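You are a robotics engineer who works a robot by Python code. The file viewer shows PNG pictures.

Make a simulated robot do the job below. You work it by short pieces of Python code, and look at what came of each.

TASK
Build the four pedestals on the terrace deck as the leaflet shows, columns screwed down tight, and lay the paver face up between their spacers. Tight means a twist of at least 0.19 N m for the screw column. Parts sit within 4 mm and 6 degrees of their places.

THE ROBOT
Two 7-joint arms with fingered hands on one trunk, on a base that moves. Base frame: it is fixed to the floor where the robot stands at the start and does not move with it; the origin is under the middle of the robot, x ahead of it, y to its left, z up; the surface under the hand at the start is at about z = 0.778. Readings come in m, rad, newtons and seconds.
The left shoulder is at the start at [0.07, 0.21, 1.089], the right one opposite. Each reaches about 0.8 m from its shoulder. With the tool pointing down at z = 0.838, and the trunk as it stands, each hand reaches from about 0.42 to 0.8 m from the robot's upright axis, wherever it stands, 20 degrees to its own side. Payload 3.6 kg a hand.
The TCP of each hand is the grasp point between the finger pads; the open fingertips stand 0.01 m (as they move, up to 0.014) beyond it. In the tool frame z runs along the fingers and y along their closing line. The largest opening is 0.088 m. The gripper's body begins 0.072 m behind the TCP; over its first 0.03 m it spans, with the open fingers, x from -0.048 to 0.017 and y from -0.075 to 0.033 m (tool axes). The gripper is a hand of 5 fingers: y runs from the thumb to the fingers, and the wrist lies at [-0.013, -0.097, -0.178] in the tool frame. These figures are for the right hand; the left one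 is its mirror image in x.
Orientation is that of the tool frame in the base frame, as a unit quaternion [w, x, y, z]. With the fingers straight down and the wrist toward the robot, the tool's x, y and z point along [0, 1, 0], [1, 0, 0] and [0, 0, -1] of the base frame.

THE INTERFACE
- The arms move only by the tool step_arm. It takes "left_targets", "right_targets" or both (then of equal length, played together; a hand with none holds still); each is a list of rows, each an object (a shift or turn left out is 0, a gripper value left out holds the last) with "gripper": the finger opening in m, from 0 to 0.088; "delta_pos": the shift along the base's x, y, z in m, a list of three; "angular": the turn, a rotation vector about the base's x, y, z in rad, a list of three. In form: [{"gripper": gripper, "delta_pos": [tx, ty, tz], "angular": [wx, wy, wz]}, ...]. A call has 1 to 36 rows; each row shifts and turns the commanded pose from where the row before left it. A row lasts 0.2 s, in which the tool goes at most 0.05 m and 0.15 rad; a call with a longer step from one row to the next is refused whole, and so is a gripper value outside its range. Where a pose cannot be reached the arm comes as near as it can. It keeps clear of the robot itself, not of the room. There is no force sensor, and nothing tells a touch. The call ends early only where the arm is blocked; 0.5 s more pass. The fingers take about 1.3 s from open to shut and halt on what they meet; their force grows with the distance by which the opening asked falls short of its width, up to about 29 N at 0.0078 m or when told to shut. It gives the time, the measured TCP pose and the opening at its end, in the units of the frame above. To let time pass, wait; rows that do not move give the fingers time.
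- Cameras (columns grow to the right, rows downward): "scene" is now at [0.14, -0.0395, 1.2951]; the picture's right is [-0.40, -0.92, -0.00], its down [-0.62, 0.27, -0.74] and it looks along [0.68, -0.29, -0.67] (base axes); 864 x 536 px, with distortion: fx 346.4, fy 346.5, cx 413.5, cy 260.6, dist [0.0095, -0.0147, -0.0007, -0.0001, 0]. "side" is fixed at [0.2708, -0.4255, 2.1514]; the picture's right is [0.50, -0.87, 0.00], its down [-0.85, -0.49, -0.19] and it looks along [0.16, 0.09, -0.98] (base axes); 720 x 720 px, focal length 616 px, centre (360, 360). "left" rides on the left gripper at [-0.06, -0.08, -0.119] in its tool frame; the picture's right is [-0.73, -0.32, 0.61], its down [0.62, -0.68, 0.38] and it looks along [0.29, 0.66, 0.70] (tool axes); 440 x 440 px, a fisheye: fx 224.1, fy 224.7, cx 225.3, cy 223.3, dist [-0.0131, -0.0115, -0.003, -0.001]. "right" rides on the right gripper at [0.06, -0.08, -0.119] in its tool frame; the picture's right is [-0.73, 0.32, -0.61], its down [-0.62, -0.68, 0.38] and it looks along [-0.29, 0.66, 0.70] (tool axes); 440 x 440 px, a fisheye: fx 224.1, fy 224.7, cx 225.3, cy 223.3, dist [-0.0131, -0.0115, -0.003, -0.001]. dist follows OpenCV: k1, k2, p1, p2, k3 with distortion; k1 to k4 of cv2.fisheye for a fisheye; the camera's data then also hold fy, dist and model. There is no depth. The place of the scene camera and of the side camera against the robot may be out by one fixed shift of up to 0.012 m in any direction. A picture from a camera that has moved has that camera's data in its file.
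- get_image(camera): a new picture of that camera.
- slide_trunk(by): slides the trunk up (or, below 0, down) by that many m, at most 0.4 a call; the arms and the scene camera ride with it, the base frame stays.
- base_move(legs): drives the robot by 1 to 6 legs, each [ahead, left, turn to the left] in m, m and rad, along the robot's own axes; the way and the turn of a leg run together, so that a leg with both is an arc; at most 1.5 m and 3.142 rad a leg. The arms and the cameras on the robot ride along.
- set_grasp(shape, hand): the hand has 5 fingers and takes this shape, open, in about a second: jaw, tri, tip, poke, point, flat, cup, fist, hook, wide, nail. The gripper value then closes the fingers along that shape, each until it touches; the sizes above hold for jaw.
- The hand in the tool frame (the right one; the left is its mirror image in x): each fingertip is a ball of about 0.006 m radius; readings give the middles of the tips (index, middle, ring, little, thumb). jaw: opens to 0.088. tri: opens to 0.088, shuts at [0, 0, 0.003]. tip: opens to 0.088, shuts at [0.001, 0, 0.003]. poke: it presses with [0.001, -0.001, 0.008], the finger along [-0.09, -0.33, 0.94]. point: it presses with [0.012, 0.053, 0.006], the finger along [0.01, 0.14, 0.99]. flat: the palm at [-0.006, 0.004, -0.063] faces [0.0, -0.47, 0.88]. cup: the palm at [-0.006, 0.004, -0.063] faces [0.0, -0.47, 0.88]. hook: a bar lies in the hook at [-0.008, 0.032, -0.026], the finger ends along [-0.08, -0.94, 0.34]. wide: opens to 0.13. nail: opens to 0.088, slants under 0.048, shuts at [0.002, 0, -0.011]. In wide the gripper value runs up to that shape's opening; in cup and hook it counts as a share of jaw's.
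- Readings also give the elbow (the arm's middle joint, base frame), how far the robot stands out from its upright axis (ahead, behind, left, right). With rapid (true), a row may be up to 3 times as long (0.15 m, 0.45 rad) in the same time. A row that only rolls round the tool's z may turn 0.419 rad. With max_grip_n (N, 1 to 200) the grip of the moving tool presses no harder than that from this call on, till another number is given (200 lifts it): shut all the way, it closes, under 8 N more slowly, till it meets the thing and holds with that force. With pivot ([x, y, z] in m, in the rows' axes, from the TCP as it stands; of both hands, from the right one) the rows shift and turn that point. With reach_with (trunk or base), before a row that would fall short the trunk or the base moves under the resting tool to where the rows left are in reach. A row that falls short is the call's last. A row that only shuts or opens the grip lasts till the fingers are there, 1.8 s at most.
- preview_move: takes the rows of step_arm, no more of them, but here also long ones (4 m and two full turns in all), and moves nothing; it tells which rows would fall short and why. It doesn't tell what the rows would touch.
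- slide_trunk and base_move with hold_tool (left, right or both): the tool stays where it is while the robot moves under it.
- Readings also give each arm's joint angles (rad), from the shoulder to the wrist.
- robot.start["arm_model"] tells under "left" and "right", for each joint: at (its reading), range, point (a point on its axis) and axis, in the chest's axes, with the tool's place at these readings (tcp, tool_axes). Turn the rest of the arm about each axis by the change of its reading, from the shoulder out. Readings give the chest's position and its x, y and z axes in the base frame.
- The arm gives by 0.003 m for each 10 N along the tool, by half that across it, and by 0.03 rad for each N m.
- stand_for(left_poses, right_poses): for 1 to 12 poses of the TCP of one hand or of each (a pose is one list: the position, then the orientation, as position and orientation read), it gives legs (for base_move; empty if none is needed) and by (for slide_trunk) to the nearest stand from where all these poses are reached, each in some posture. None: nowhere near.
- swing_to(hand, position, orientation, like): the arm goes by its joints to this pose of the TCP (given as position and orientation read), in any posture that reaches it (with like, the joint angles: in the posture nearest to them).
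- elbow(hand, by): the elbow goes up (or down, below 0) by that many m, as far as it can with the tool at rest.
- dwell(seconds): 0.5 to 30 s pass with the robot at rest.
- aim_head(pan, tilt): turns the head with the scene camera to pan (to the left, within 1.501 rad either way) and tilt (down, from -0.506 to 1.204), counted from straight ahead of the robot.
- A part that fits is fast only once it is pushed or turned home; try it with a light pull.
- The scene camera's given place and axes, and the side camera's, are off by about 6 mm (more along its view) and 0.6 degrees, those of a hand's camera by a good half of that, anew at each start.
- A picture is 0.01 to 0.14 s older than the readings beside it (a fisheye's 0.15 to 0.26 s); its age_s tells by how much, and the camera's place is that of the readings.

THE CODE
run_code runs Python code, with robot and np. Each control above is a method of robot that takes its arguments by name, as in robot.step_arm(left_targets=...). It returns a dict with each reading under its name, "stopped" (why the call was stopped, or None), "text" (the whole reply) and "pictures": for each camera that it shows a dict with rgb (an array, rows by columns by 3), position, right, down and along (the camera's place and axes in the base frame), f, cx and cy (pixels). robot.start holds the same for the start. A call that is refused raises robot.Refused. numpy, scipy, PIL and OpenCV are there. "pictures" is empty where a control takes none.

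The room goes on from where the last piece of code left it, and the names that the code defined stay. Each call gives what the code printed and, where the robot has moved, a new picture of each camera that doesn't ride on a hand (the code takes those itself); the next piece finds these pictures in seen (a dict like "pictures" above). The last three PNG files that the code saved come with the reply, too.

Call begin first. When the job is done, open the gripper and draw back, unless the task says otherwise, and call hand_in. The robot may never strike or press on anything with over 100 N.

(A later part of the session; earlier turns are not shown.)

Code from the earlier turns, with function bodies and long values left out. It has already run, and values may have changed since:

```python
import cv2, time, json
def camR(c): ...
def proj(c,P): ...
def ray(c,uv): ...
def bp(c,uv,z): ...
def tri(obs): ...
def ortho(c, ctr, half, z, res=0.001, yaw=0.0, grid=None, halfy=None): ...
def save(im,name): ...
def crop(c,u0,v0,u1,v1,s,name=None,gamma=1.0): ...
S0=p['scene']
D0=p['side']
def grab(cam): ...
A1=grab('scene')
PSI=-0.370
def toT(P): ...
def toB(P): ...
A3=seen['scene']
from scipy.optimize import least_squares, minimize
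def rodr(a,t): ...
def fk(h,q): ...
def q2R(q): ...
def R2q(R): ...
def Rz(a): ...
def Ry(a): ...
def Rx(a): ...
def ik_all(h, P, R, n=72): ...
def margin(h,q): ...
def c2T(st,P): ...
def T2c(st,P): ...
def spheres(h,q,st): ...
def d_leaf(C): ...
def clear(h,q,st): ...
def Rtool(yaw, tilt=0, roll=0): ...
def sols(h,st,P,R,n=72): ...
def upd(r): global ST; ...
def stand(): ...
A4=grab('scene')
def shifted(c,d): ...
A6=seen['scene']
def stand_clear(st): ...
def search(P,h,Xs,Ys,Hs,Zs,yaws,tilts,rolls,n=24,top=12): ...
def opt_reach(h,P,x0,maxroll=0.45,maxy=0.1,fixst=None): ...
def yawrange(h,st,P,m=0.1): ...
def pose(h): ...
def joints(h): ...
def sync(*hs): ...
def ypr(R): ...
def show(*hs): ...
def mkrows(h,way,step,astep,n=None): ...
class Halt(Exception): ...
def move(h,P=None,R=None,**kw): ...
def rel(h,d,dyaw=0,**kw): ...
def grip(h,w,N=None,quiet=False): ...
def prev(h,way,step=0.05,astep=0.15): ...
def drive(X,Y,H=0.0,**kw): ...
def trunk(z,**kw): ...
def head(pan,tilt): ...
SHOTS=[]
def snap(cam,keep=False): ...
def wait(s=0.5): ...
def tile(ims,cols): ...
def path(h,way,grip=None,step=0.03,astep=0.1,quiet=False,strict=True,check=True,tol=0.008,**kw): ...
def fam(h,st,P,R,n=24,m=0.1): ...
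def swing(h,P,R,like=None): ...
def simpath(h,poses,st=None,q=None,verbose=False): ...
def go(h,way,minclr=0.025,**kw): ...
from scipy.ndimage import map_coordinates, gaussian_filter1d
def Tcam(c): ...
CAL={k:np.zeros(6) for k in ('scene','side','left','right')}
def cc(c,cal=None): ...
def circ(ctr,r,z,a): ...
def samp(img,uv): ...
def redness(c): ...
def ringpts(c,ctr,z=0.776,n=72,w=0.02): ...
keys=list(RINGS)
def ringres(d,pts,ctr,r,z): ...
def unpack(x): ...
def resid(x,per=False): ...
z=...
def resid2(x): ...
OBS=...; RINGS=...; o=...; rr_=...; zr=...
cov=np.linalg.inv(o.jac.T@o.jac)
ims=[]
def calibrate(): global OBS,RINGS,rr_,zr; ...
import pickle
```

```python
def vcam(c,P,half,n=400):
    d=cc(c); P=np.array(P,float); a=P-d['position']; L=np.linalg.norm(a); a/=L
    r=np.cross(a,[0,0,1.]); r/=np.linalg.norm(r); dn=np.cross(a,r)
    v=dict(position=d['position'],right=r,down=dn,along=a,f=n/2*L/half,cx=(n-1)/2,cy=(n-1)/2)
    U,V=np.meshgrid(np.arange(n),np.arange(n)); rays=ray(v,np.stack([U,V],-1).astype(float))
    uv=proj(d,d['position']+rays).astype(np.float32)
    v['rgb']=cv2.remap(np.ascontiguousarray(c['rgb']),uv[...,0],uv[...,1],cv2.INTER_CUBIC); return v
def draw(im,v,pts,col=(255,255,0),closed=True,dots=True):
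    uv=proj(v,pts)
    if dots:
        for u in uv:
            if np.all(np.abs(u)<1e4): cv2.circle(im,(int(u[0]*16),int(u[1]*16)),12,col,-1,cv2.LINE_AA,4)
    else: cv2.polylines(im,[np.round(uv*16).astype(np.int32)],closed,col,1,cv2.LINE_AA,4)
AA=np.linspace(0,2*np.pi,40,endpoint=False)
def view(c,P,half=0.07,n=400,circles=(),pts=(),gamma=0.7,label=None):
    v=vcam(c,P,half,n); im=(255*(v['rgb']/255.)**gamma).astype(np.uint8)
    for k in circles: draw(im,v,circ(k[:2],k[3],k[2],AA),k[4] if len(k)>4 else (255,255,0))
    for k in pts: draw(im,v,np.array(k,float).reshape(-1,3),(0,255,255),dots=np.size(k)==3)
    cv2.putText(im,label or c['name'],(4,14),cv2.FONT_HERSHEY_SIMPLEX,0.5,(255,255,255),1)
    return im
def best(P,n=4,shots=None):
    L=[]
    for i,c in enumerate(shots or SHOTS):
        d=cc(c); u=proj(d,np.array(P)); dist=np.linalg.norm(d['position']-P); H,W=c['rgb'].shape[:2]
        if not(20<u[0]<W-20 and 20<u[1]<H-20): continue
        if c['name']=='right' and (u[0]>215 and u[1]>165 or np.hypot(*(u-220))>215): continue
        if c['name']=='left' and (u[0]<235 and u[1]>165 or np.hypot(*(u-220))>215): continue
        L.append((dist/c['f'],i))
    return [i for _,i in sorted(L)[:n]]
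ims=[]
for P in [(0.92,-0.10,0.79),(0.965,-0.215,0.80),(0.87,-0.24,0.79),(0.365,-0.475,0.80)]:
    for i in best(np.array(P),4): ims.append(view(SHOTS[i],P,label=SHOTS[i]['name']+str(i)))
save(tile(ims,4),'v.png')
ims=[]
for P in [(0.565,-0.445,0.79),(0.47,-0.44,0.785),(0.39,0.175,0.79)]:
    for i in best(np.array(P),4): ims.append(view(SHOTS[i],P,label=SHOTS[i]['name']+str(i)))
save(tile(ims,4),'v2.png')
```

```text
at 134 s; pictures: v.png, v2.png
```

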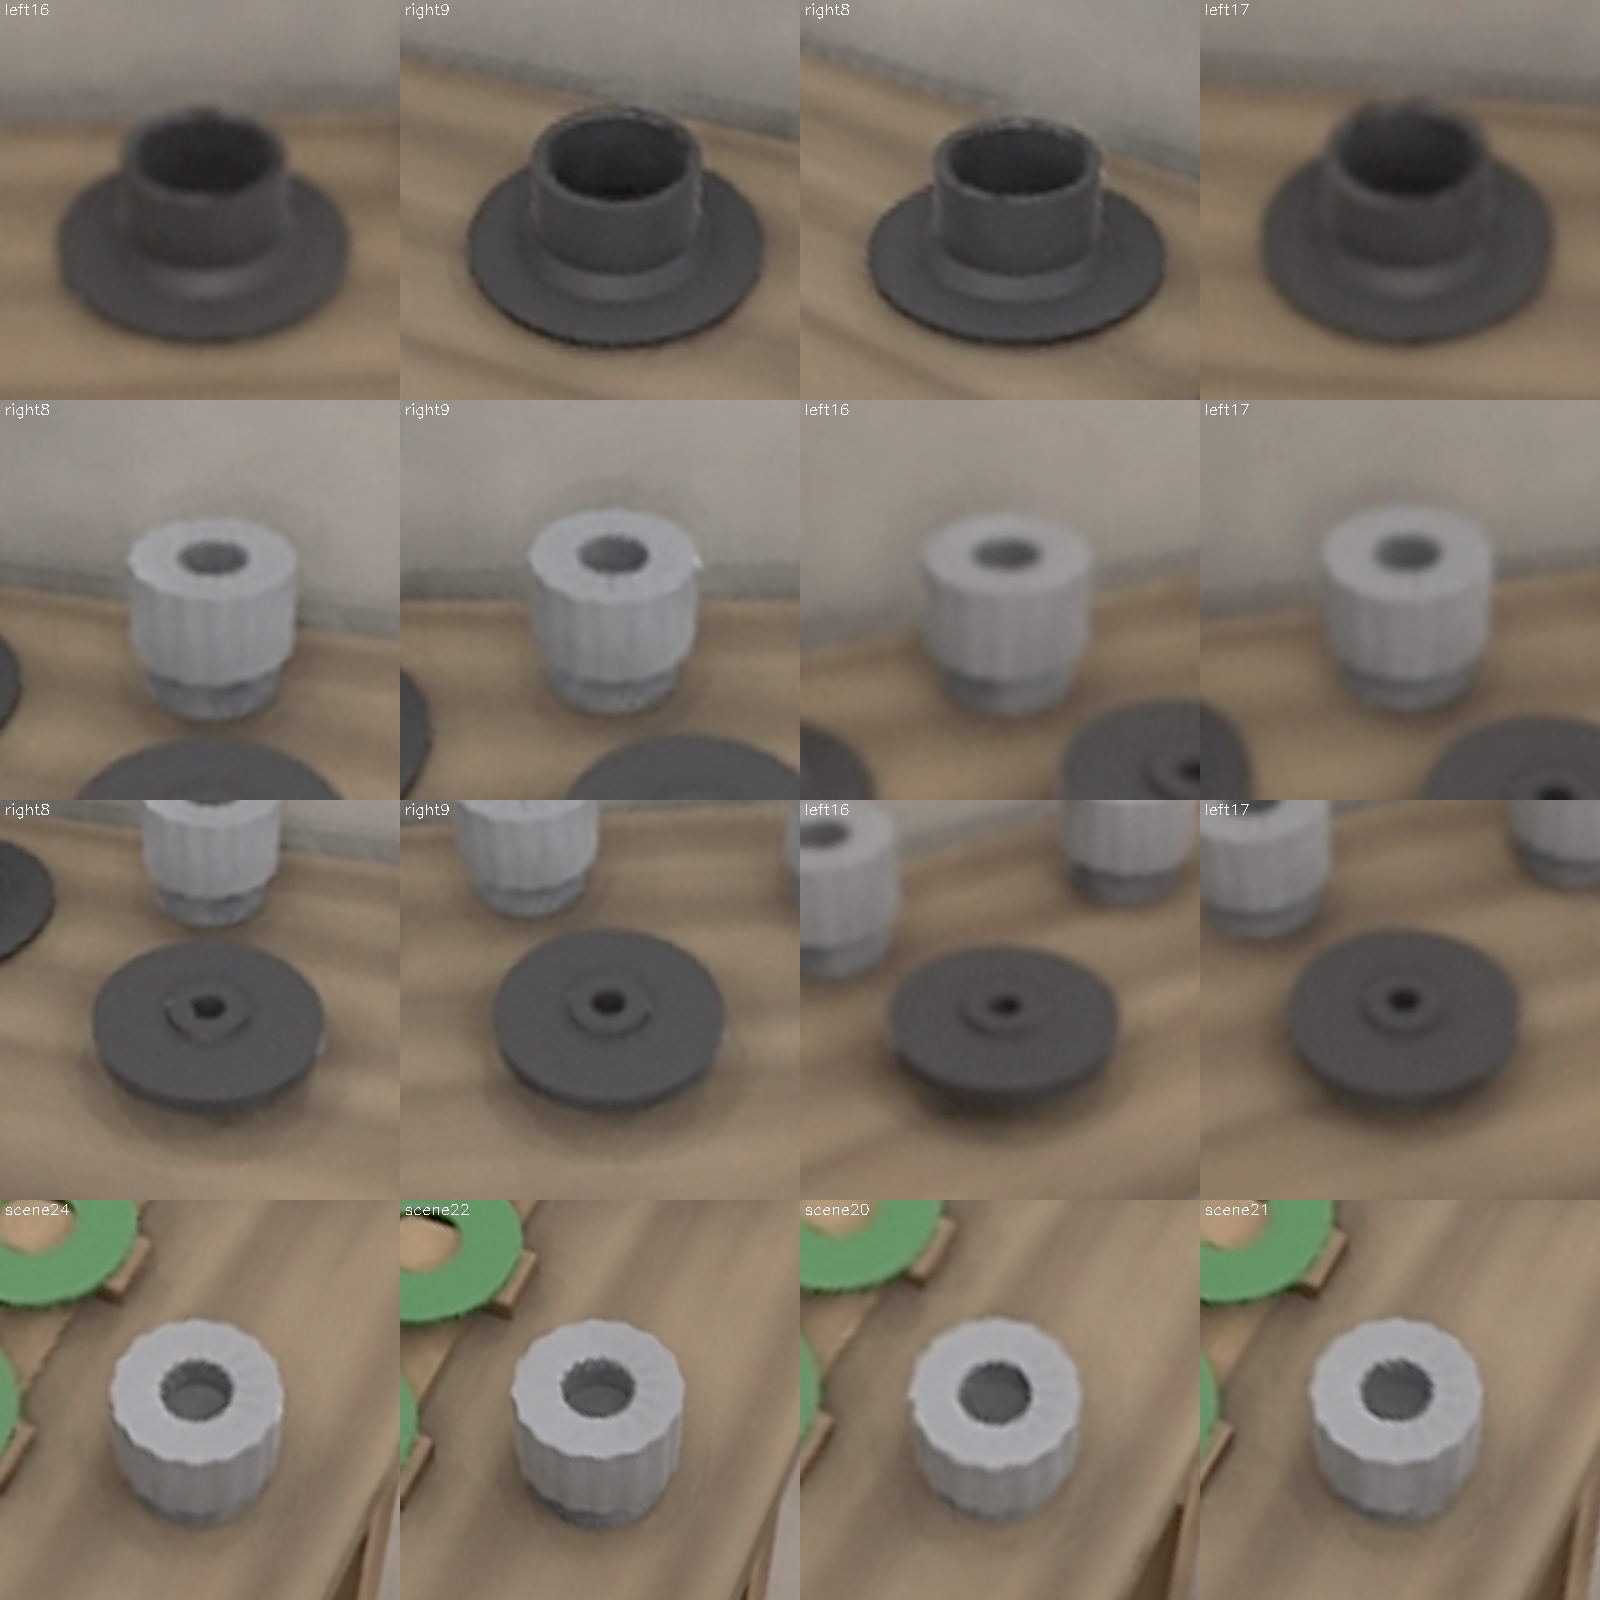

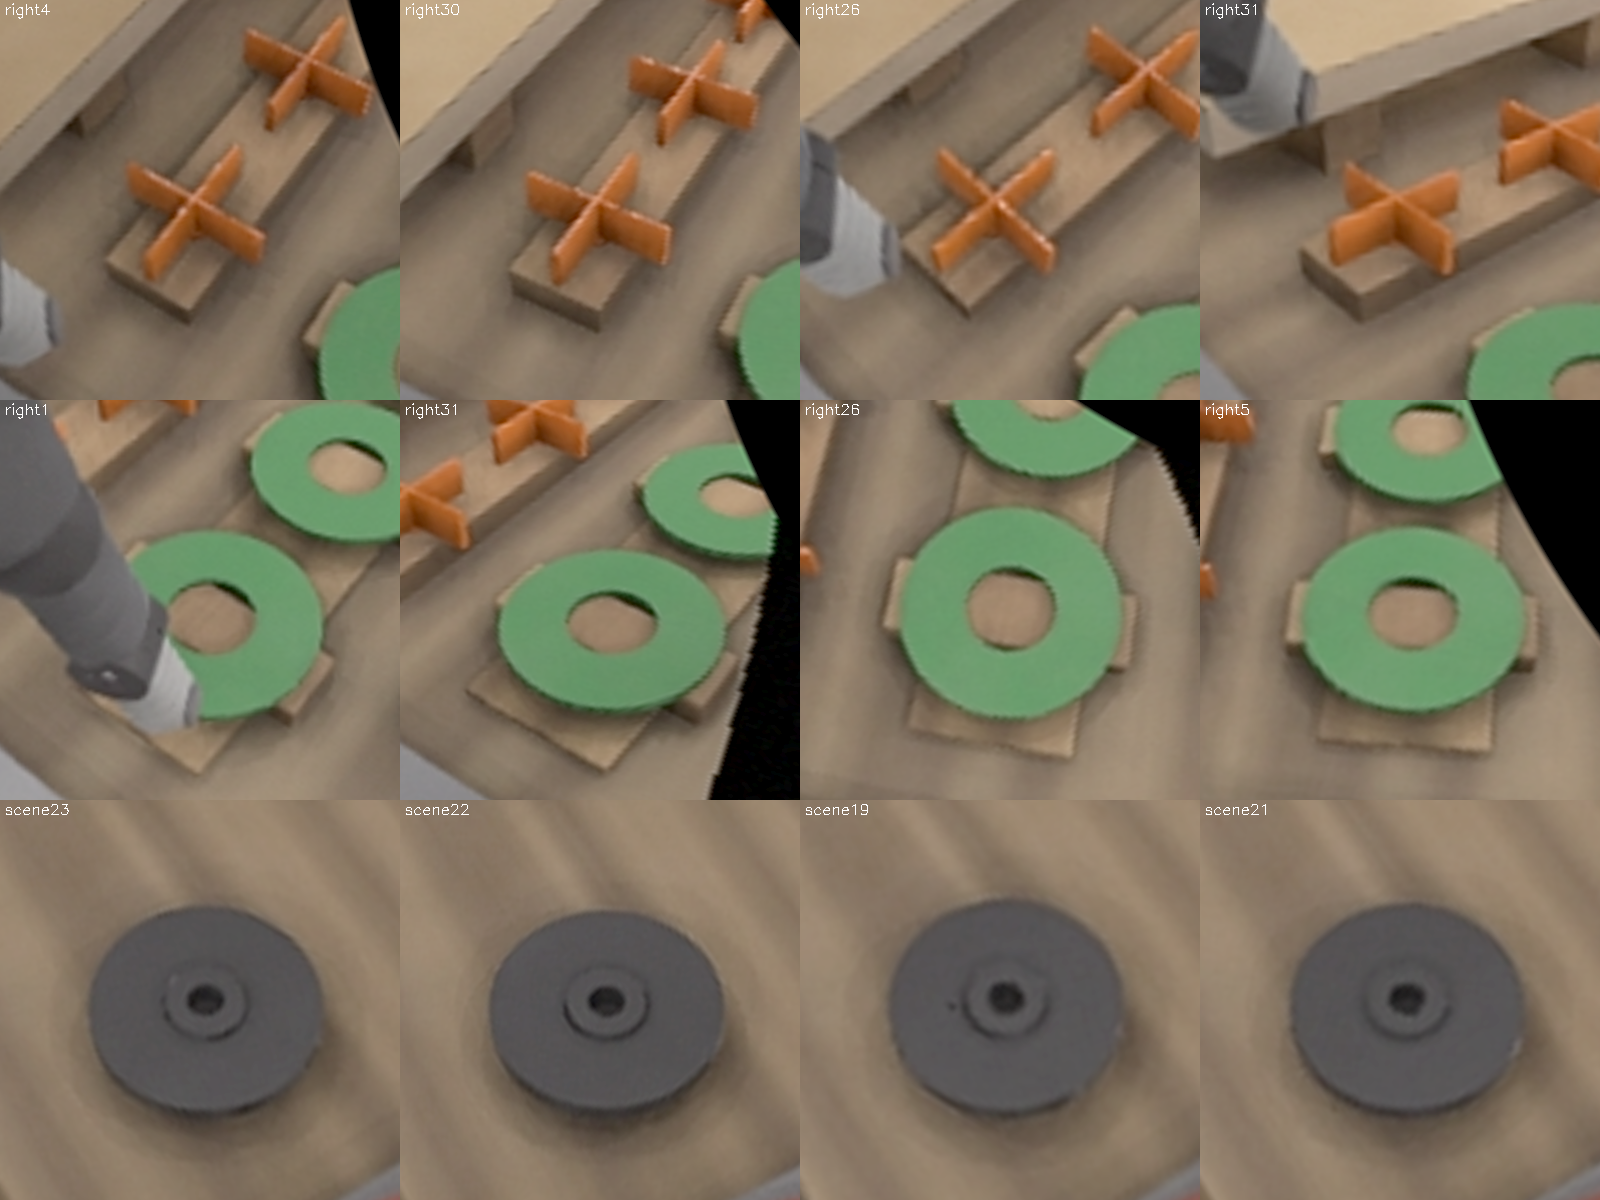

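```python
def feat(c,f):
    key='_f'+f
    if key not in c:
        im=c['rgb'].astype(np.float32)
        c[key]={'lum':lambda:im.mean(2),'blue':lambda:(im[...,2]-im[...,0])*1.5,'green':lambda:im[...,1]-im[...,0],'red':lambda:im[...,0]-im[...,1],'R':lambda:im[...,0]}[f]()
    return c[key]
def edges(c,d,ctr,r,z,f,sign,arc=None,w=0.003,thr=3,n=72,mask=None,wmin=1.5):
    a=np.linspace(0,2*np.pi,n,endpoint=False)
    if arc is not None:
        a0=np.arctan2(d['position'][1]-ctr[1],d['position'][0]-ctr[0]); da=np.abs(np.degrees((a-a0+np.pi)%(2*np.pi)-np.pi))
        a=a[(da>=arc[0])&(da<=arc[1])]
    P=circ(ctr,r,z,a); u=proj(d,P); t=proj(d,circ(ctr,r,z,a+0.01))-u; t/=np.linalg.norm(t,axis=1,keepdims=True)
    nrm=np.stack([t[:,1],-t[:,0]],1); o=proj(d,circ(ctr,r*1.05,z,a))-u; nrm*=np.sign((nrm*o).sum(1))[:,None]
    wp=max(wmin,w*d['f']/np.linalg.norm(d['position']-P.mean(0))); s=np.arange(-wp-1.5,wp+1.51,0.2)
    uv=u[:,None]+nrm[:,None]*s[None,:,None]; F=feat(c,f)
    V=sum(samp(F,uv+k*t[:,None]) for k in (-0.7,0,0.7))/3
    g=gaussian_filter1d(V,3,axis=1,order=1)/0.2; g=np.abs(g) if sign==0 else g*sign
    g[:,:7]=-99; g[:,-7:]=-99; k=g.argmax(1); i=np.arange(len(a))
    ok=(g[i,k]>thr)&(k>7)&(k<len(s)-8)&(u.min(1)>4)&(u[:,0]<F.shape[1]-5)&(u[:,1]<F.shape[0]-5)
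    if c['name'] in('left','right'): ok&=np.hypot(u[:,0]-222,u[:,1]-222)<232
    if mask is not None: ok&=mask(c,u,P)
    k=np.clip(k,1,len(s)-2); den=g[i,k-1]-2*g[i,k]+g[i,k+1]; dk=np.where(np.abs(den)>1e-9,0.5*(g[i,k-1]-g[i,k+1])/np.where(np.abs(den)>1e-9,den,1),0)
    return (u+nrm*(s[k]+0.2*dk)[:,None])[ok]
def fit(shots,P,model,free='xy',ws=(0.004,0.002,0.0015),mask=None,verbose=True,thr=3):
    # model: list of [r,dz,feature,sign,arc]; free: x,y,z, r (all radii), h (dz of circles after the first)
    P=np.array(P,float); model=[list(m) for m in model]; D=[cc(c) for c in shots]
    def un(x):
        Q=P.copy(); M=[list(m) for m in model]; j=0
        for i,ch in enumerate('xyz'):
            if ch in free: Q[i]+=x[j]; j+=1
        if 'r' in free:
            for m in M: m[0]+=x[j]; j+=1
        if 'h' in free:
            for m in M[1:]: m[1]+=x[j]; j+=1
        return Q,M
    nx=sum(ch in free for ch in 'xyz')+('r' in free)*len(model)+('h' in free)*(len(model)-1)
    for w in ws:
        E=[(d,j,edges(c,d,P,m[0],P[2]+m[1],m[2],m[3],m[4],w,thr=thr,mask=mask)) for c,d in zip(shots,D) for j,m in enumerate(model)]
        E=[e for e in E if len(e[2])>2]
        if not E: print('no edges'); return P,model
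        def res(x):
            Q,M=un(x); return np.concatenate([ringres(d,e,Q[:2],M[j][0],Q[2]+M[j][1]) for d,j,e in E]+[x*20])
        o=least_squares(res,np.zeros(nx),loss='cauchy',f_scale=0.35,x_scale=1e-3); P,model=un(o.x)
    if verbose:
        r=o.fun[:-nx]; print('  P',np.round(P,4),'n',len(r),'inl',int((np.abs(r)<0.6).sum()),'med px',round(float(np.median(np.abs(r))),2),[(round(m[0],4),round(m[1],4)) for m in model] if ('r' in free or 'h' in free) else '')
    return P,model
def circs(P,model): return [(P[0],P[1],P[2]+m[1],m[0]) for m in model]
def S(ii): return [SHOTS[i] for i in ii]
ims=[]
print('shim'); sh=S([18,20,21,22,24,26,5,31,0]); P,M=fit(sh,(0.468,-0.44,0.782),[[0.039,0,'green',-1,(70,180)],[0.016,0,'green',1,(0,110)],[0.039,-0.002,'green',-1,(0,50)]],'xyzrh'); ims+=[view(c,P,circles=circs(P,M)) for c in S([26,31,24,20])]
print('col top'); sh=S([8,9,16,17,24,25,22]); P,M=fit(sh,(0.966,-0.2195,0.8265),[[0.012,0,'lum',1,None]],'xyzr'); ims+=[view(c,P-[0,0,0.025],circles=circs(P,M)+[(*P,0.029)]) for c in S([8,9,24,25])]
print('col3'); sh=S([18,20,21,22,24,25,0]); P,M=fit(sh,(0.365,-0.474,0.826),[[0.012,0,'lum',1,None],[0.029,0,'lum',-1,None]],'xyzr'); ims+=[view(c,P-[0,0,0.025],circles=circs(P,M)) for c in S([0,20,24,25])]
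print('head'); sh=S([8,9,16,17,24,25,22]); P,M=fit(sh,(0.868,-0.243,0.79),[[0.04,0,'R',1,(80,180)],[0.006,0.004,'lum',1,None],[0.04,-0.004,'R',1,(0,60)]],'xyzrh'); ims+=[view(c,P,circles=circs(P,M)) for c in S([8,9,24,25])]
save(tile(ims,4),'v.png')
```

```text
shim
  P [ 0.4656 -0.4401  0.7771] n 967 inl 960 med px 0.16 [(np.float64(0.0397), 0), (np.float64(0.0158), np.float64(-0.0002)), (np.float64(0.0396), np.float64(-0.0018))]
col top
  P [ 0.9723 -0.2195  0.8139] n 504 inl 475 med px 0.12 [(np.float64(0.012), 0)]
col3
  P [ 0.3644 -0.4678  0.8318] n 320 inl 216 med px 0.24 [(np.float64(0.0121), 0), (np.float64(0.0289), 0)]
head
  P [ 0.8737 -0.2432  0.7813] n 901 inl 821 med px 0.16 [(np.float64(0.0421), 0), (np.float64(0.0057), np.float64(0.0029)), (np.float64(0.0416), np.float64(-0.0087))]
at 134 s; pictures: v.png
```

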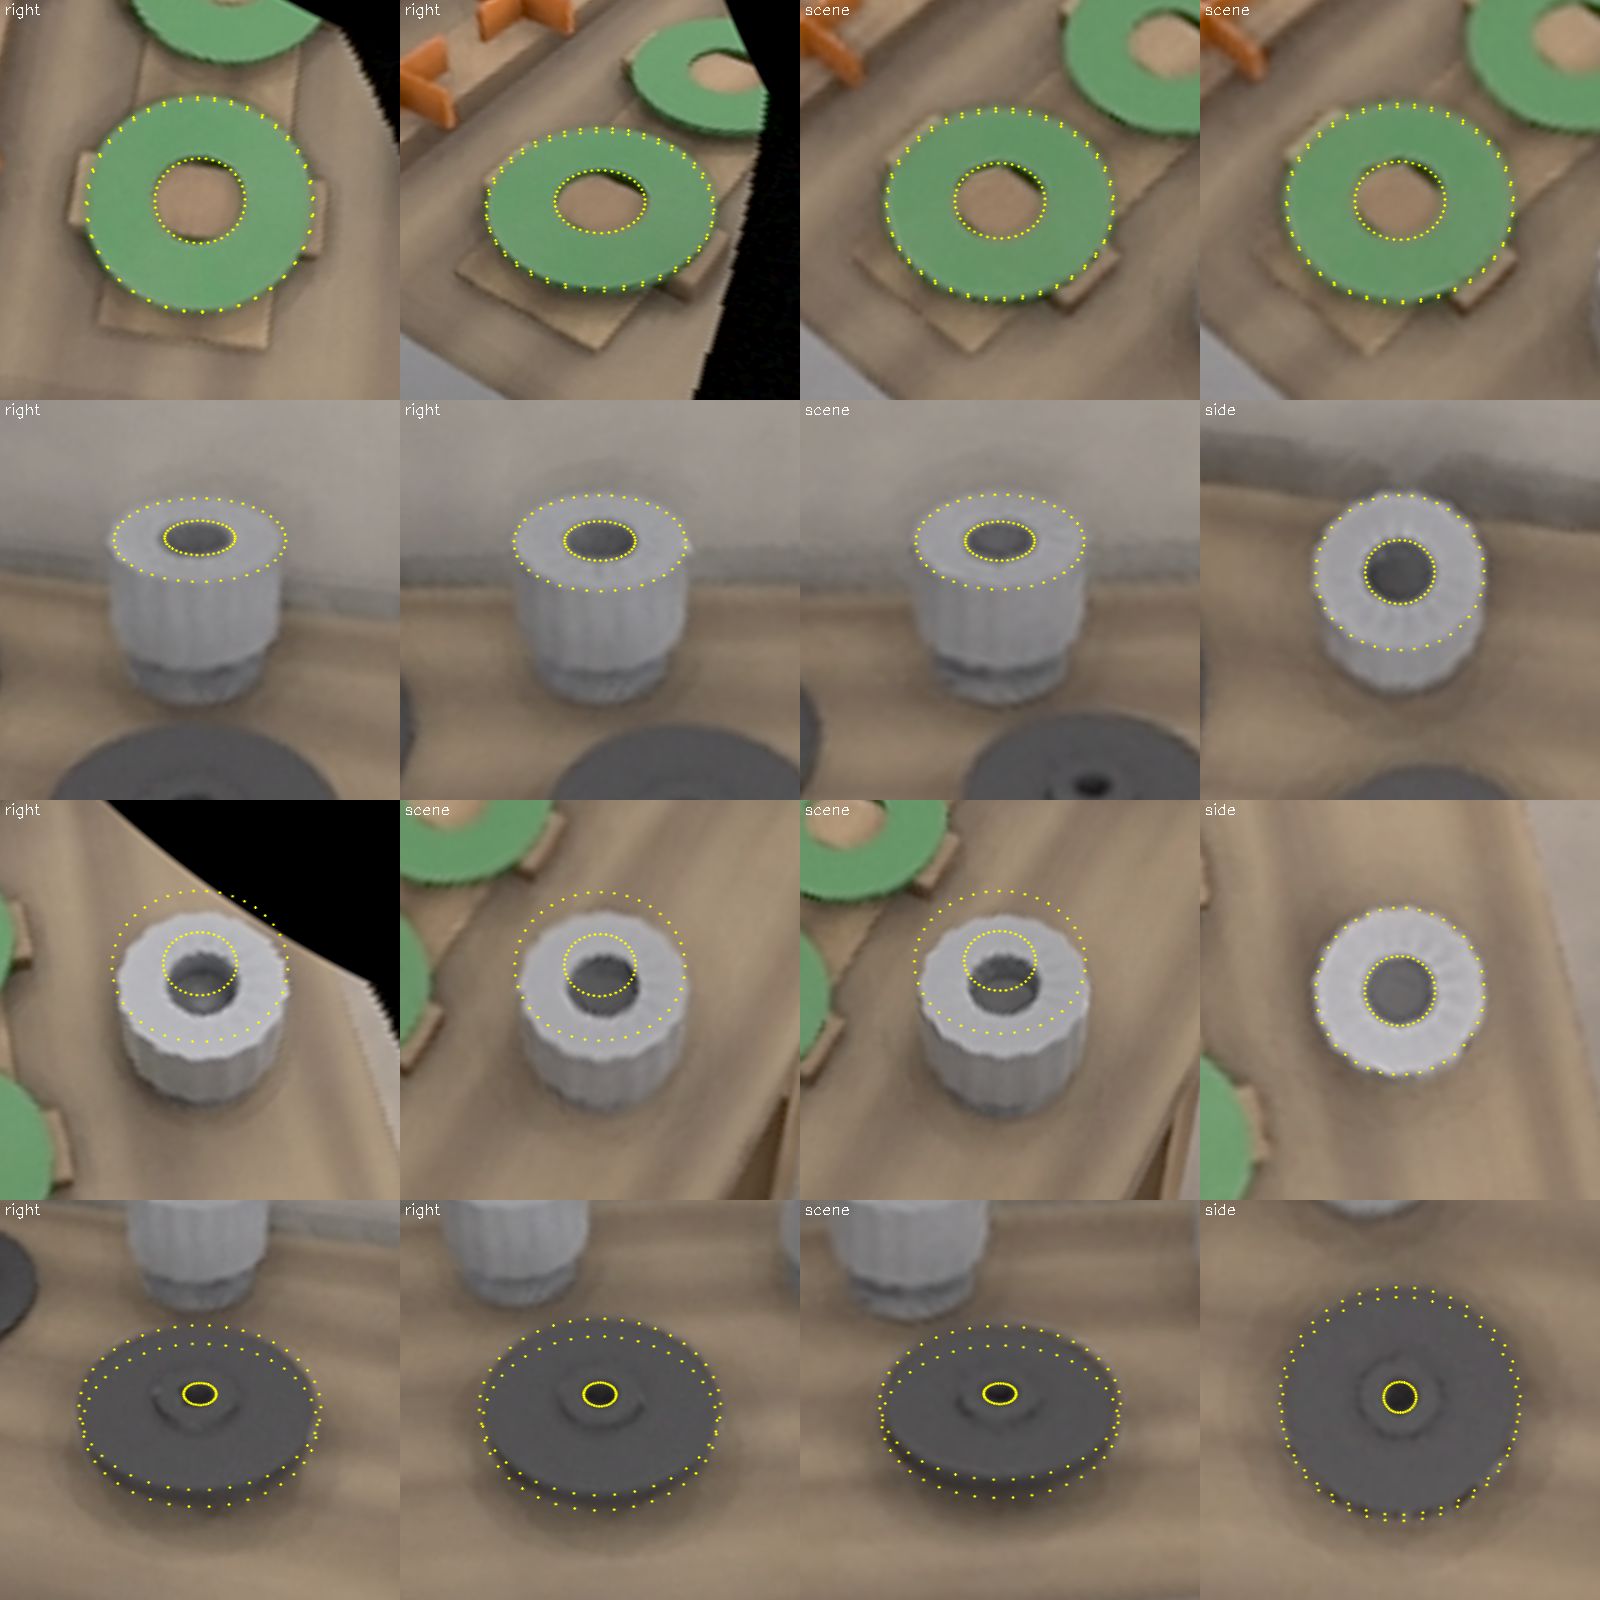

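```python
ims=[]
COLM=[[0.012,0,'lum',1,None],[0.029,0,'lum',-1,None]]
print('col3'); sh=S([18,20,21,22,24,25,0]); P,M=fit(sh,(0.365,-0.468,0.816),COLM,'xyzr'); C3=P; ims+=[view(c,P-[0,0,0.025],circles=circs(P,M)) for c in S([0,24])]
print('col4'); sh=S([18,20,21,22,24,25]); P,M=fit(sh,(0.367,-0.653,0.816),COLM,'xyzr'); C4=P
print('col2'); sh=S([8,9,16,17,24,25,22]); P,M=fit(sh,(0.953,-0.355,0.815),COLM[:1],'xyzr'); C2=P
C1=np.array([0.9723,-0.2195,0.8139])
P,M=fit(S([8,9,24,22]),C1,[[0.012,0,'lum',1,None],[0.029,-0.034,'lum',-1,(0,50)],[0.023,-0.052,'blue',-1,(0,60)]],'h'); ims+=[view(c,P-[0,0,0.025],circles=circs(P,M)) for c in S([8,24])]
print('base4'); sh=S([8,9,16,17,24,25,22,23]); P,M=fit(sh,(0.926,-0.103,0.765),[[0.052,0,'R',1,(70,130)],[0.052,-0.003,'R',1,(0,60)],[0.024,0.035,'lum',1,(0,100)],[0.029,0.035,'R',1,(140,180)]],'xyzrh'); B4=P; BM=M; ims+=[view(c,P+[0,0,0.015],circles=circs(P,M)) for c in S([8,9,24,25])]
print('base3'); sh=S([4,5,10,24,25,22,23,19]); P,M=fit(sh,(0.89,0.108,B4[2]),BM,'xyz'); B3=P; ims+=[view(c,P+[0,0,0.015],circles=circs(P,M)) for c in S([5,23,25])]
print('headNL'); sh=S([18,19,21,22,23,25,13,14]); P,M=fit(sh,(0.393,0.173,0.783),[[0.042,0,'R',1,(80,180)],[0.006,0.003,'lum',1,None],[0.042,-0.006,'R',1,(0,60)],[0.015,0.003,'lum',-1,(0,70)]],'xyzrh'); H1=P; ims+=[view(c,P,circles=circs(P,M)) for c in S([23,13,14,25,2])]
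save(tile(ims,4),'v.png')
crop(SHOTS[10],130,20,340,200,7,'c1.png',0.7)
```

```text
col3
  P [ 0.3635 -0.4696  0.8149] n 994 inl 986 med px 0.15 [(np.float64(0.0125), 0), (np.float64(0.029), 0)]
col4
  P [ 0.3647 -0.6556  0.814 ] n 864 inl 859 med px 0.15 [(np.float64(0.0124), 0), (np.float64(0.0291), 0)]
col2
  P [ 0.9518 -0.3565  0.8139] n 463 inl 421 med px 0.13 [(np.float64(0.012), 0)]
  P [ 0.9723 -0.2195  0.8139] n 463 inl 424 med px 0.12 [(0.012, 0), (0.029, np.float64(-0.0328)), (0.023, np.float64(-0.0532))]
base4
  P [ 0.9301 -0.1016  0.7661] n 768 inl 695 med px 0.17 [(np.float64(0.0549), 0), (np.float64(0.0545), np.float64(-0.0046)), (np.float64(0.0241), np.float64(0.0361)), (np.float64(0.0263), np.float64(0.0349))]
base3
  P [0.894  0.1116 0.7659] n 779 inl 737 med px 0.17 
headNL
  P [0.3937 0.1768 0.7812] n 1137 inl 1073 med px 0.12 [(np.float64(0.0421), 0), (np.float64(0.0063), np.float64(0.0028)), (np.float64(0.0427), np.float64(-0.0069)), (np.float64(0.0129), np.float64(0.0016))]
at 134 s; pictures: v.png, c1.png
```

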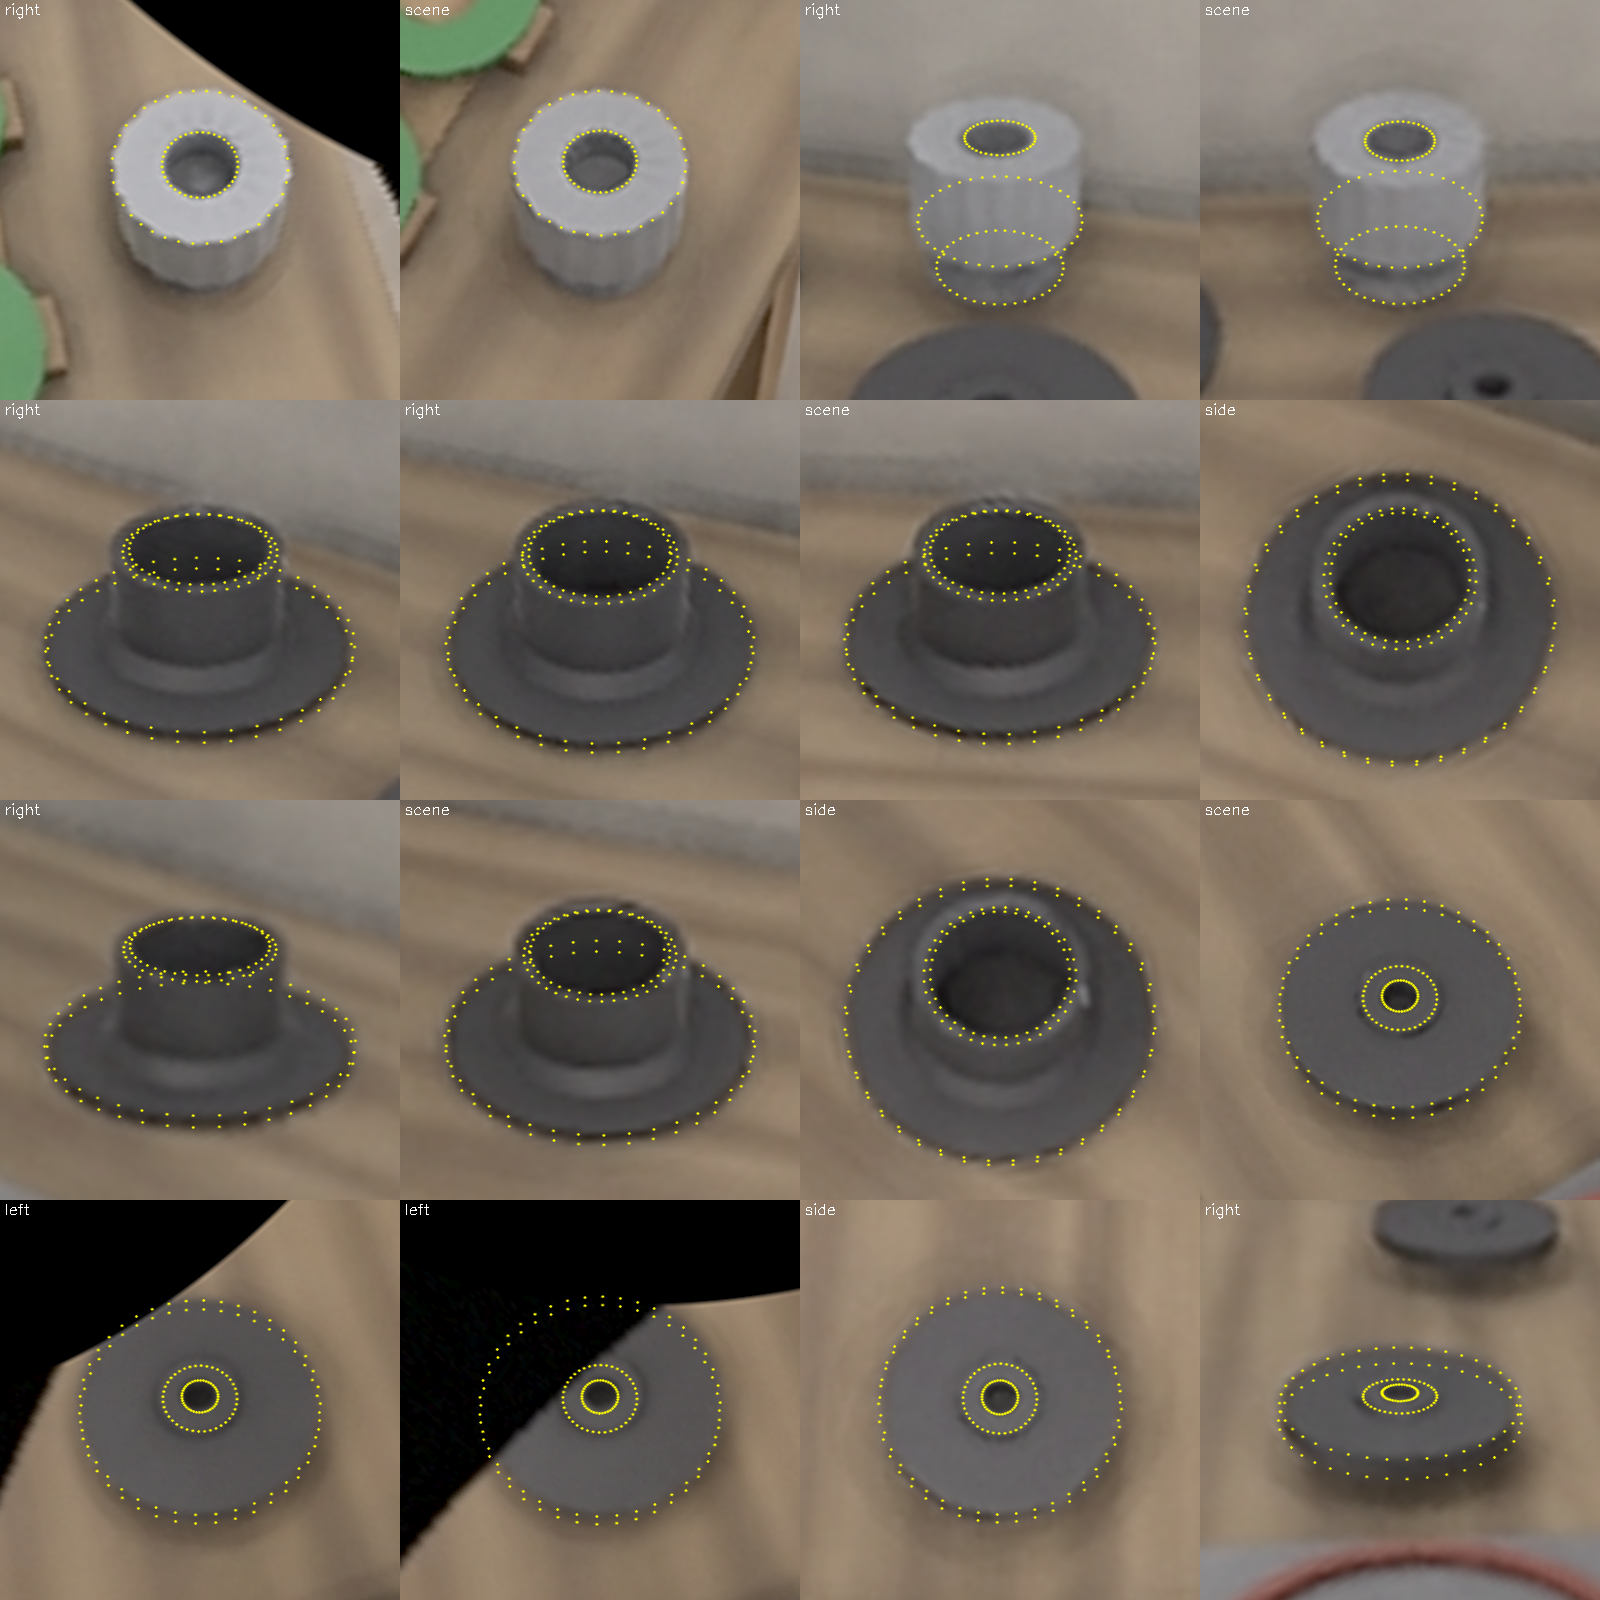

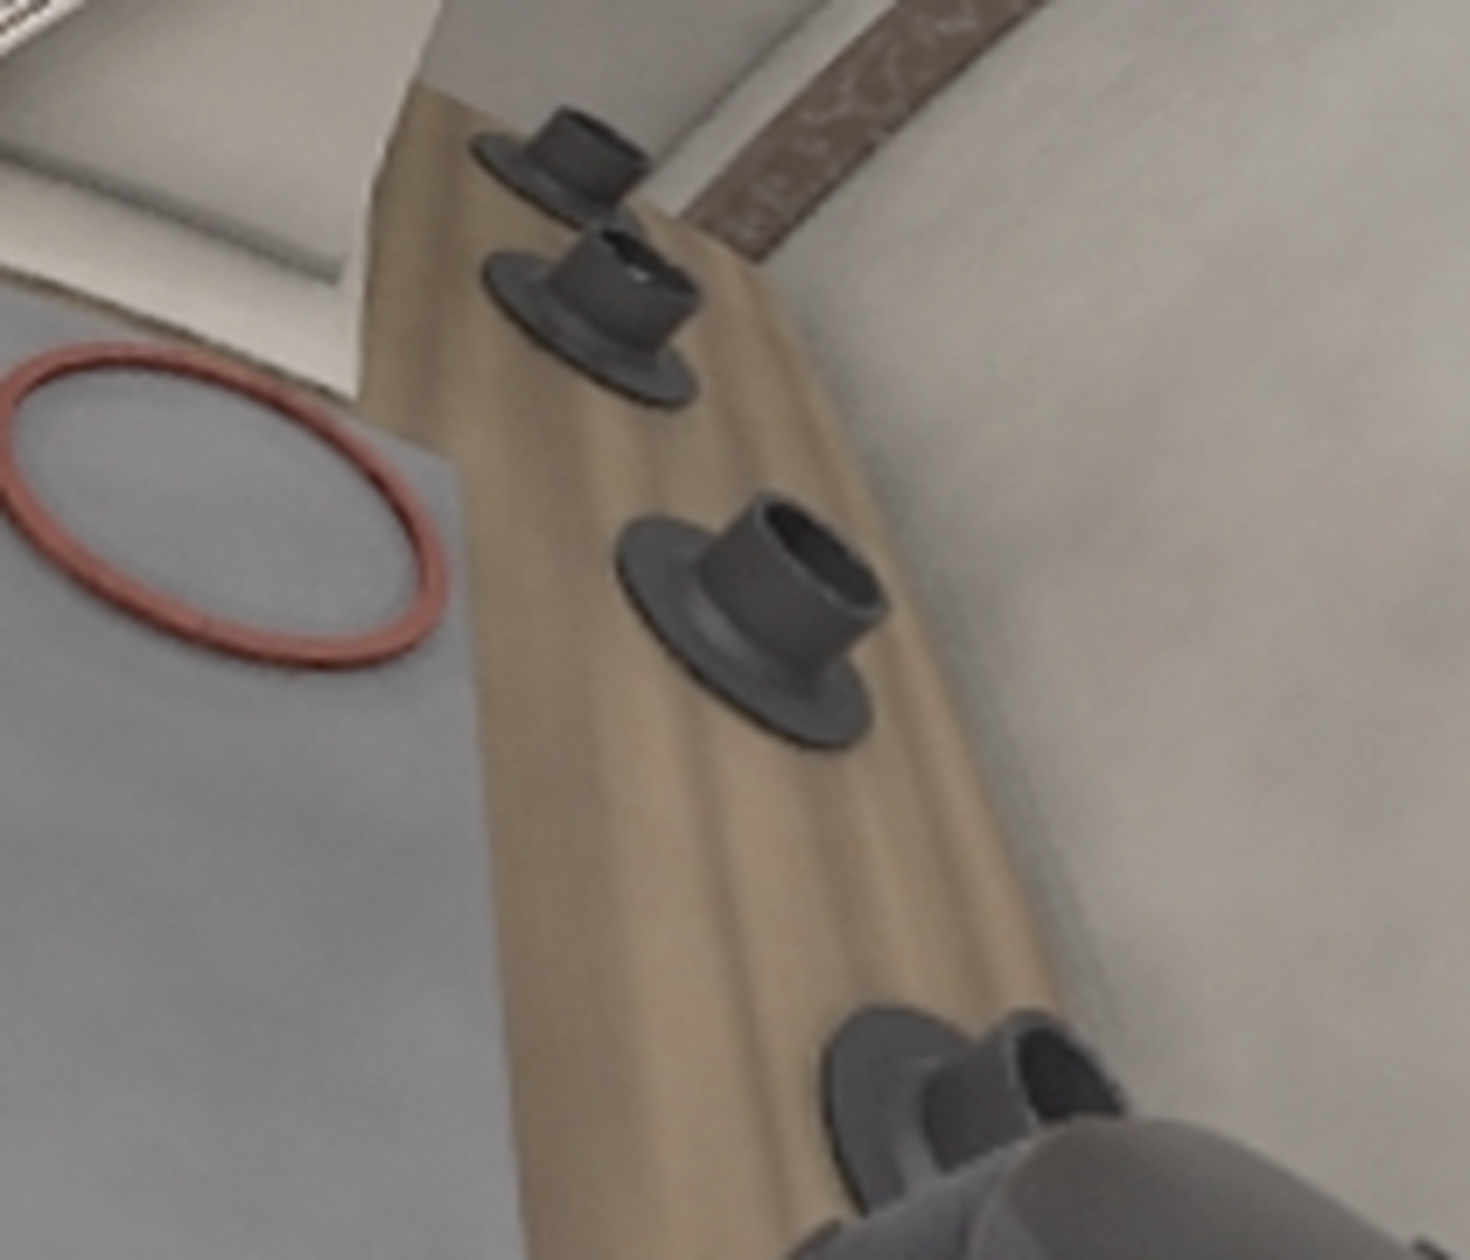

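```python
ims=[]
sh=S([1,2,3,6,22,24,28,29,30]); P,M=fit(sh,(*RINGS['NR'],0.7835),[[0.0555,0,'red',1,(0,80)],[0.063,0,'red',-1,(100,180)],[0.0555,-0.003,'red',1,(120,180)],[0.063,-0.003,'red',-1,(0,60)]],'xyzrh',ws=(0.002,0.0015,0.001)); ims+=[view(c,P,0.08,circles=circs(P,M)) for c in S([1,2])]
BM=[[0.0548,0,'R',1,(70,130)],[0.0546,-0.004,'R',1,(0,60)],[0.024,0.036,'lum',1,(0,100)]]
sd=SHOTS[25]
for nm,g in (('B2',(0.848,0.308)),('B1',(0.848,0.492))):
    P,M=fit([sd],(*g,0.766),BM,'xy',ws=(0.008,0.004,0.003)); globals()[nm]=P; ims+=[view(sd,P+[0,0,0.015],circles=circs(P,M))]
P,M=fit([sd],B3,BM,'xy'); P,M=fit([sd],B4,BM,'xy')
save(tile(ims,4),'v.png')
for c in (S0,A1,A3): c['name']='scene'; c['st']=(0,0,-PSI,1.09)
for c in (A4,A6): c['name']='scene'; c['st']=(0,0,0,1.287)
D0['name']='side'
for nm,obs in [('leafTL',[(S0,(76,167.5)),(D0,(211.5,58)),(A3,(368.5,200)),(A1,(575,122)),(A6,(142,203))]),
 ('leafTR',[(S0,(328,162)),(D0,(338,205.5)),(A3,(564,250)),(A1,(835,244))]),
 ('leafBL',[(S0,(112.5,334)),(D0,(187.5,162.5)),(A3,(336,326))]),
 ('leafBR',[(S0,(340,327)),(D0,(292,289.5)),(A3,(511,414))]),
 ('leaf back R',[(S0,(350,260)),(D0,(355,242.5)),(A3,(540,346))])]:
    P,e=tri([(cc(c),np.array(u,float)) for c,u in obs]); print(nm,P,e)
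save(np.vstack([ortho(cc(SHOTS[i]),(1.05,-1.3),0.2,0.0,0.002,0,0.05,0.6) for i in (25,24,20)]),'o1.png')
save(np.vstack([ortho(cc(SHOTS[i]),(1.0,-0.15),0.1,0.762,0.001,0,0.02,0.75) for i in (25,22)]),'o2.png')
```

```text
P [ 0.3934 -0.286   0.7823] n 808 inl 771 med px 0.12 [(np.float64(0.0556), 0), (np.float64(0.0629), np.float64(0.0004)), (np.float64(0.0557), np.float64(-0.0002)), (np.float64(0.0627), np.float64(-0.0004))]
  P [0.8513 0.3078 0.766 ] n 88 inl 86 med px 0.16 
  P [0.853 0.494 0.766] n 88 inl 84 med px 0.13 
  P [0.8939 0.1116 0.7659] n 88 inl 82 med px 0.12 
  P [ 0.9303 -0.1015  0.7661] n 88 inl 88 med px 0.09 
leafTL [0.703  0.5538 1.0245] [array([ 0.3, -0.1]), array([0.3, 0.4]), array([ 0.2, -0.8]), array([-1.5,  0. ]), array([0.7, 0.2])]
leafTR [0.7031 0.1351 1.0239] [array([-0.1, -0.2]), array([-0.1, -0.2]), array([0.2, 0.2]), array([-0.1,  0.4])]
leafBL [0.5536 0.5559 0.7634] [array([0.8, 0.4]), array([-0. ,  0.1]), array([-0.3, -0.7])]
leafBR [0.5539 0.1363 0.7619] [array([-0.1,  0.3]), array([0.2, 0.5]), array([-0.3, -0.8])]
leaf back R [0.7448 0.1361 0.76  ] [array([-0.3, -0.2]), array([-0. , -0.2]), array([0.4, 0.6])]
at 134 s; pictures: v.png, o1.png, o2.png
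```

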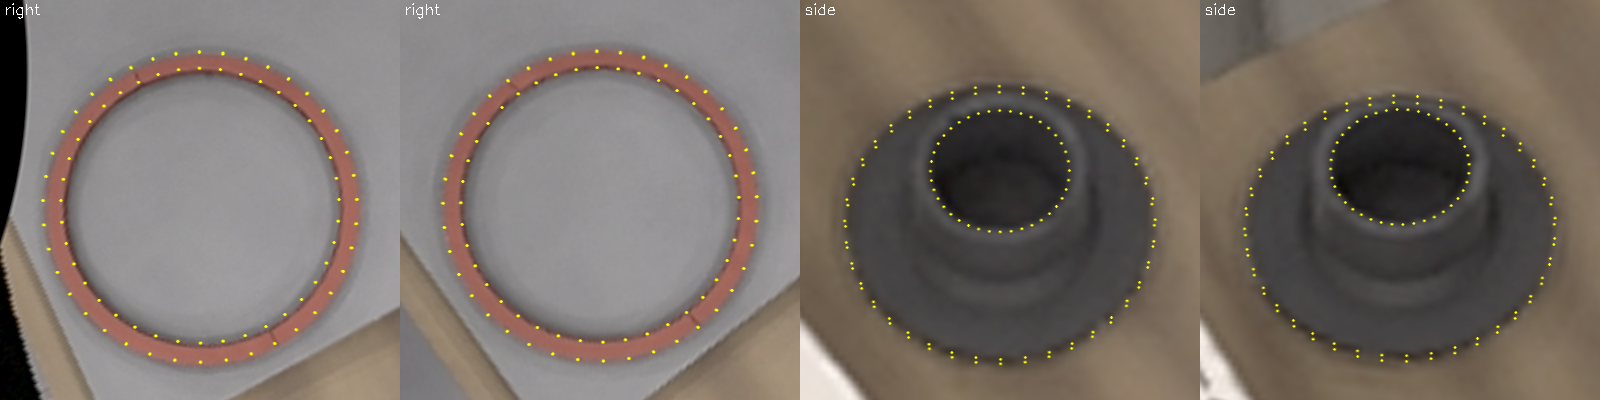

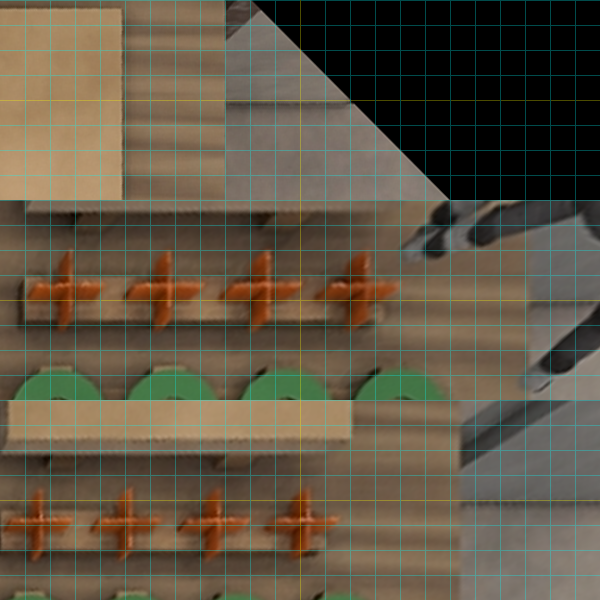

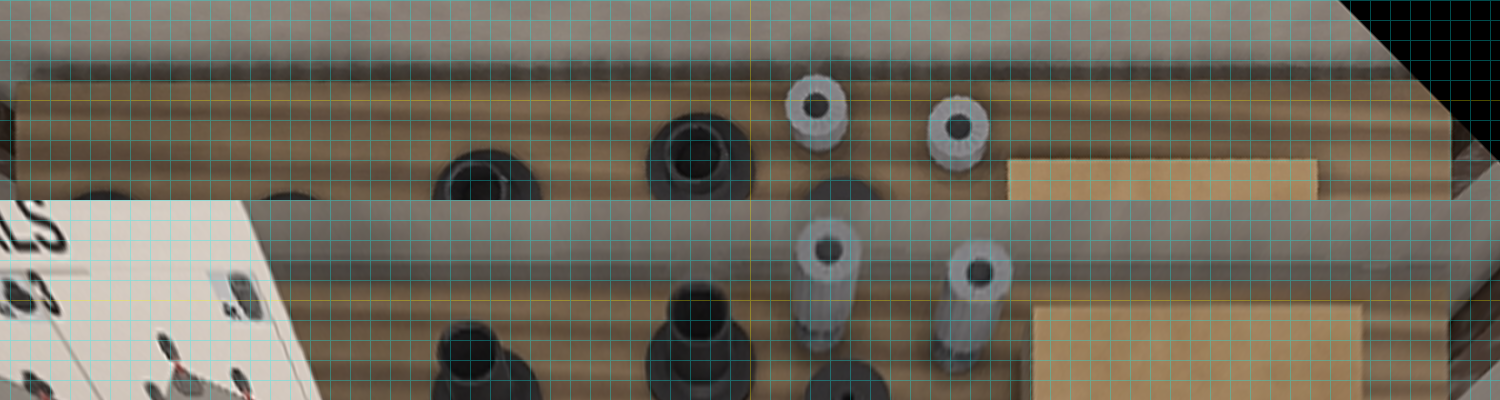

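```python
def clear(h,q,st):
    L=spheres(h,q,st); C=L[:,:3]; r=L[:,3]
    dl=(d_leaf(C)-r).min(); dw=min((1.04-C[:,0]-r).min(),(0.93-C[:,1]-r).min())
    dt=(np.where(C[:,0]>0.3-r,C[:,2]-0.778-r,1))[:-2].min()
    return np.array([dl,dw,dt])
def d_leaf(C):
    poly=np.array([[0.552,0.76],[0.747,0.76],[0.708,1.026],[0.699,1.026]])
    p2=C[:,[0,2]]; dm=np.full(len(C),9.); ins=np.ones(len(C),bool)
    for i in range(4):
        a=poly[i]; b=poly[(i+1)%4]; t=np.clip((p2-a)@(b-a)/((b-a)@(b-a)),0,1)
        dm=np.minimum(dm,np.linalg.norm(p2-a-t[:,None]*(b-a),axis=1)); ins&=((b-a)[0]*(p2-a)[:,1]-(b-a)[1]*(p2-a)[:,0])>0
    dm=np.where(ins,0,dm); dy=np.maximum(np.maximum(0.134-C[:,1],C[:,1]-0.557),0)
    return np.hypot(dm,dy)
go('right',[((0.42,-0.45,1.0),Rtool(1.5)),((0.36,-0.4,0.98),Rtool(1.9,-0.6))]); wait(); cA=snap('right')
d=cc(cA); st=stand(); im=crop(cA,0,0,440,440,3,gamma=0.6)
for zz,col in [(-0.1,(255,255,0)),(-0.2,(0,255,255)),(-0.3,(255,0,255))]:
    P=c2T(st,np.array([[x,-0.13,zz] for x in np.linspace(-0.05,0.14,10)]+[[0.14,y,zz] for y in np.linspace(-0.13,0.13,10)]))
    for u in proj(d,P): cv2.circle(im,(int(u[0]*3+1),int(u[1]*3+1)),3,col,-1)
save(im,'h.png')
```

```text
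R [ 0.3601 -0.4014  0.9801] ypr [109.2 -34.3  -0.1] w 0.0877 err mm [ 0.1 -1.4  0.1] mrad [ 0 -2  5] q [ 0.9   1.55 -1.38  1.91  2.69 -1.37 -1.98] clr [0.564 0.548 0.219]
at 139 s; pictures: scene, side, h.png
```

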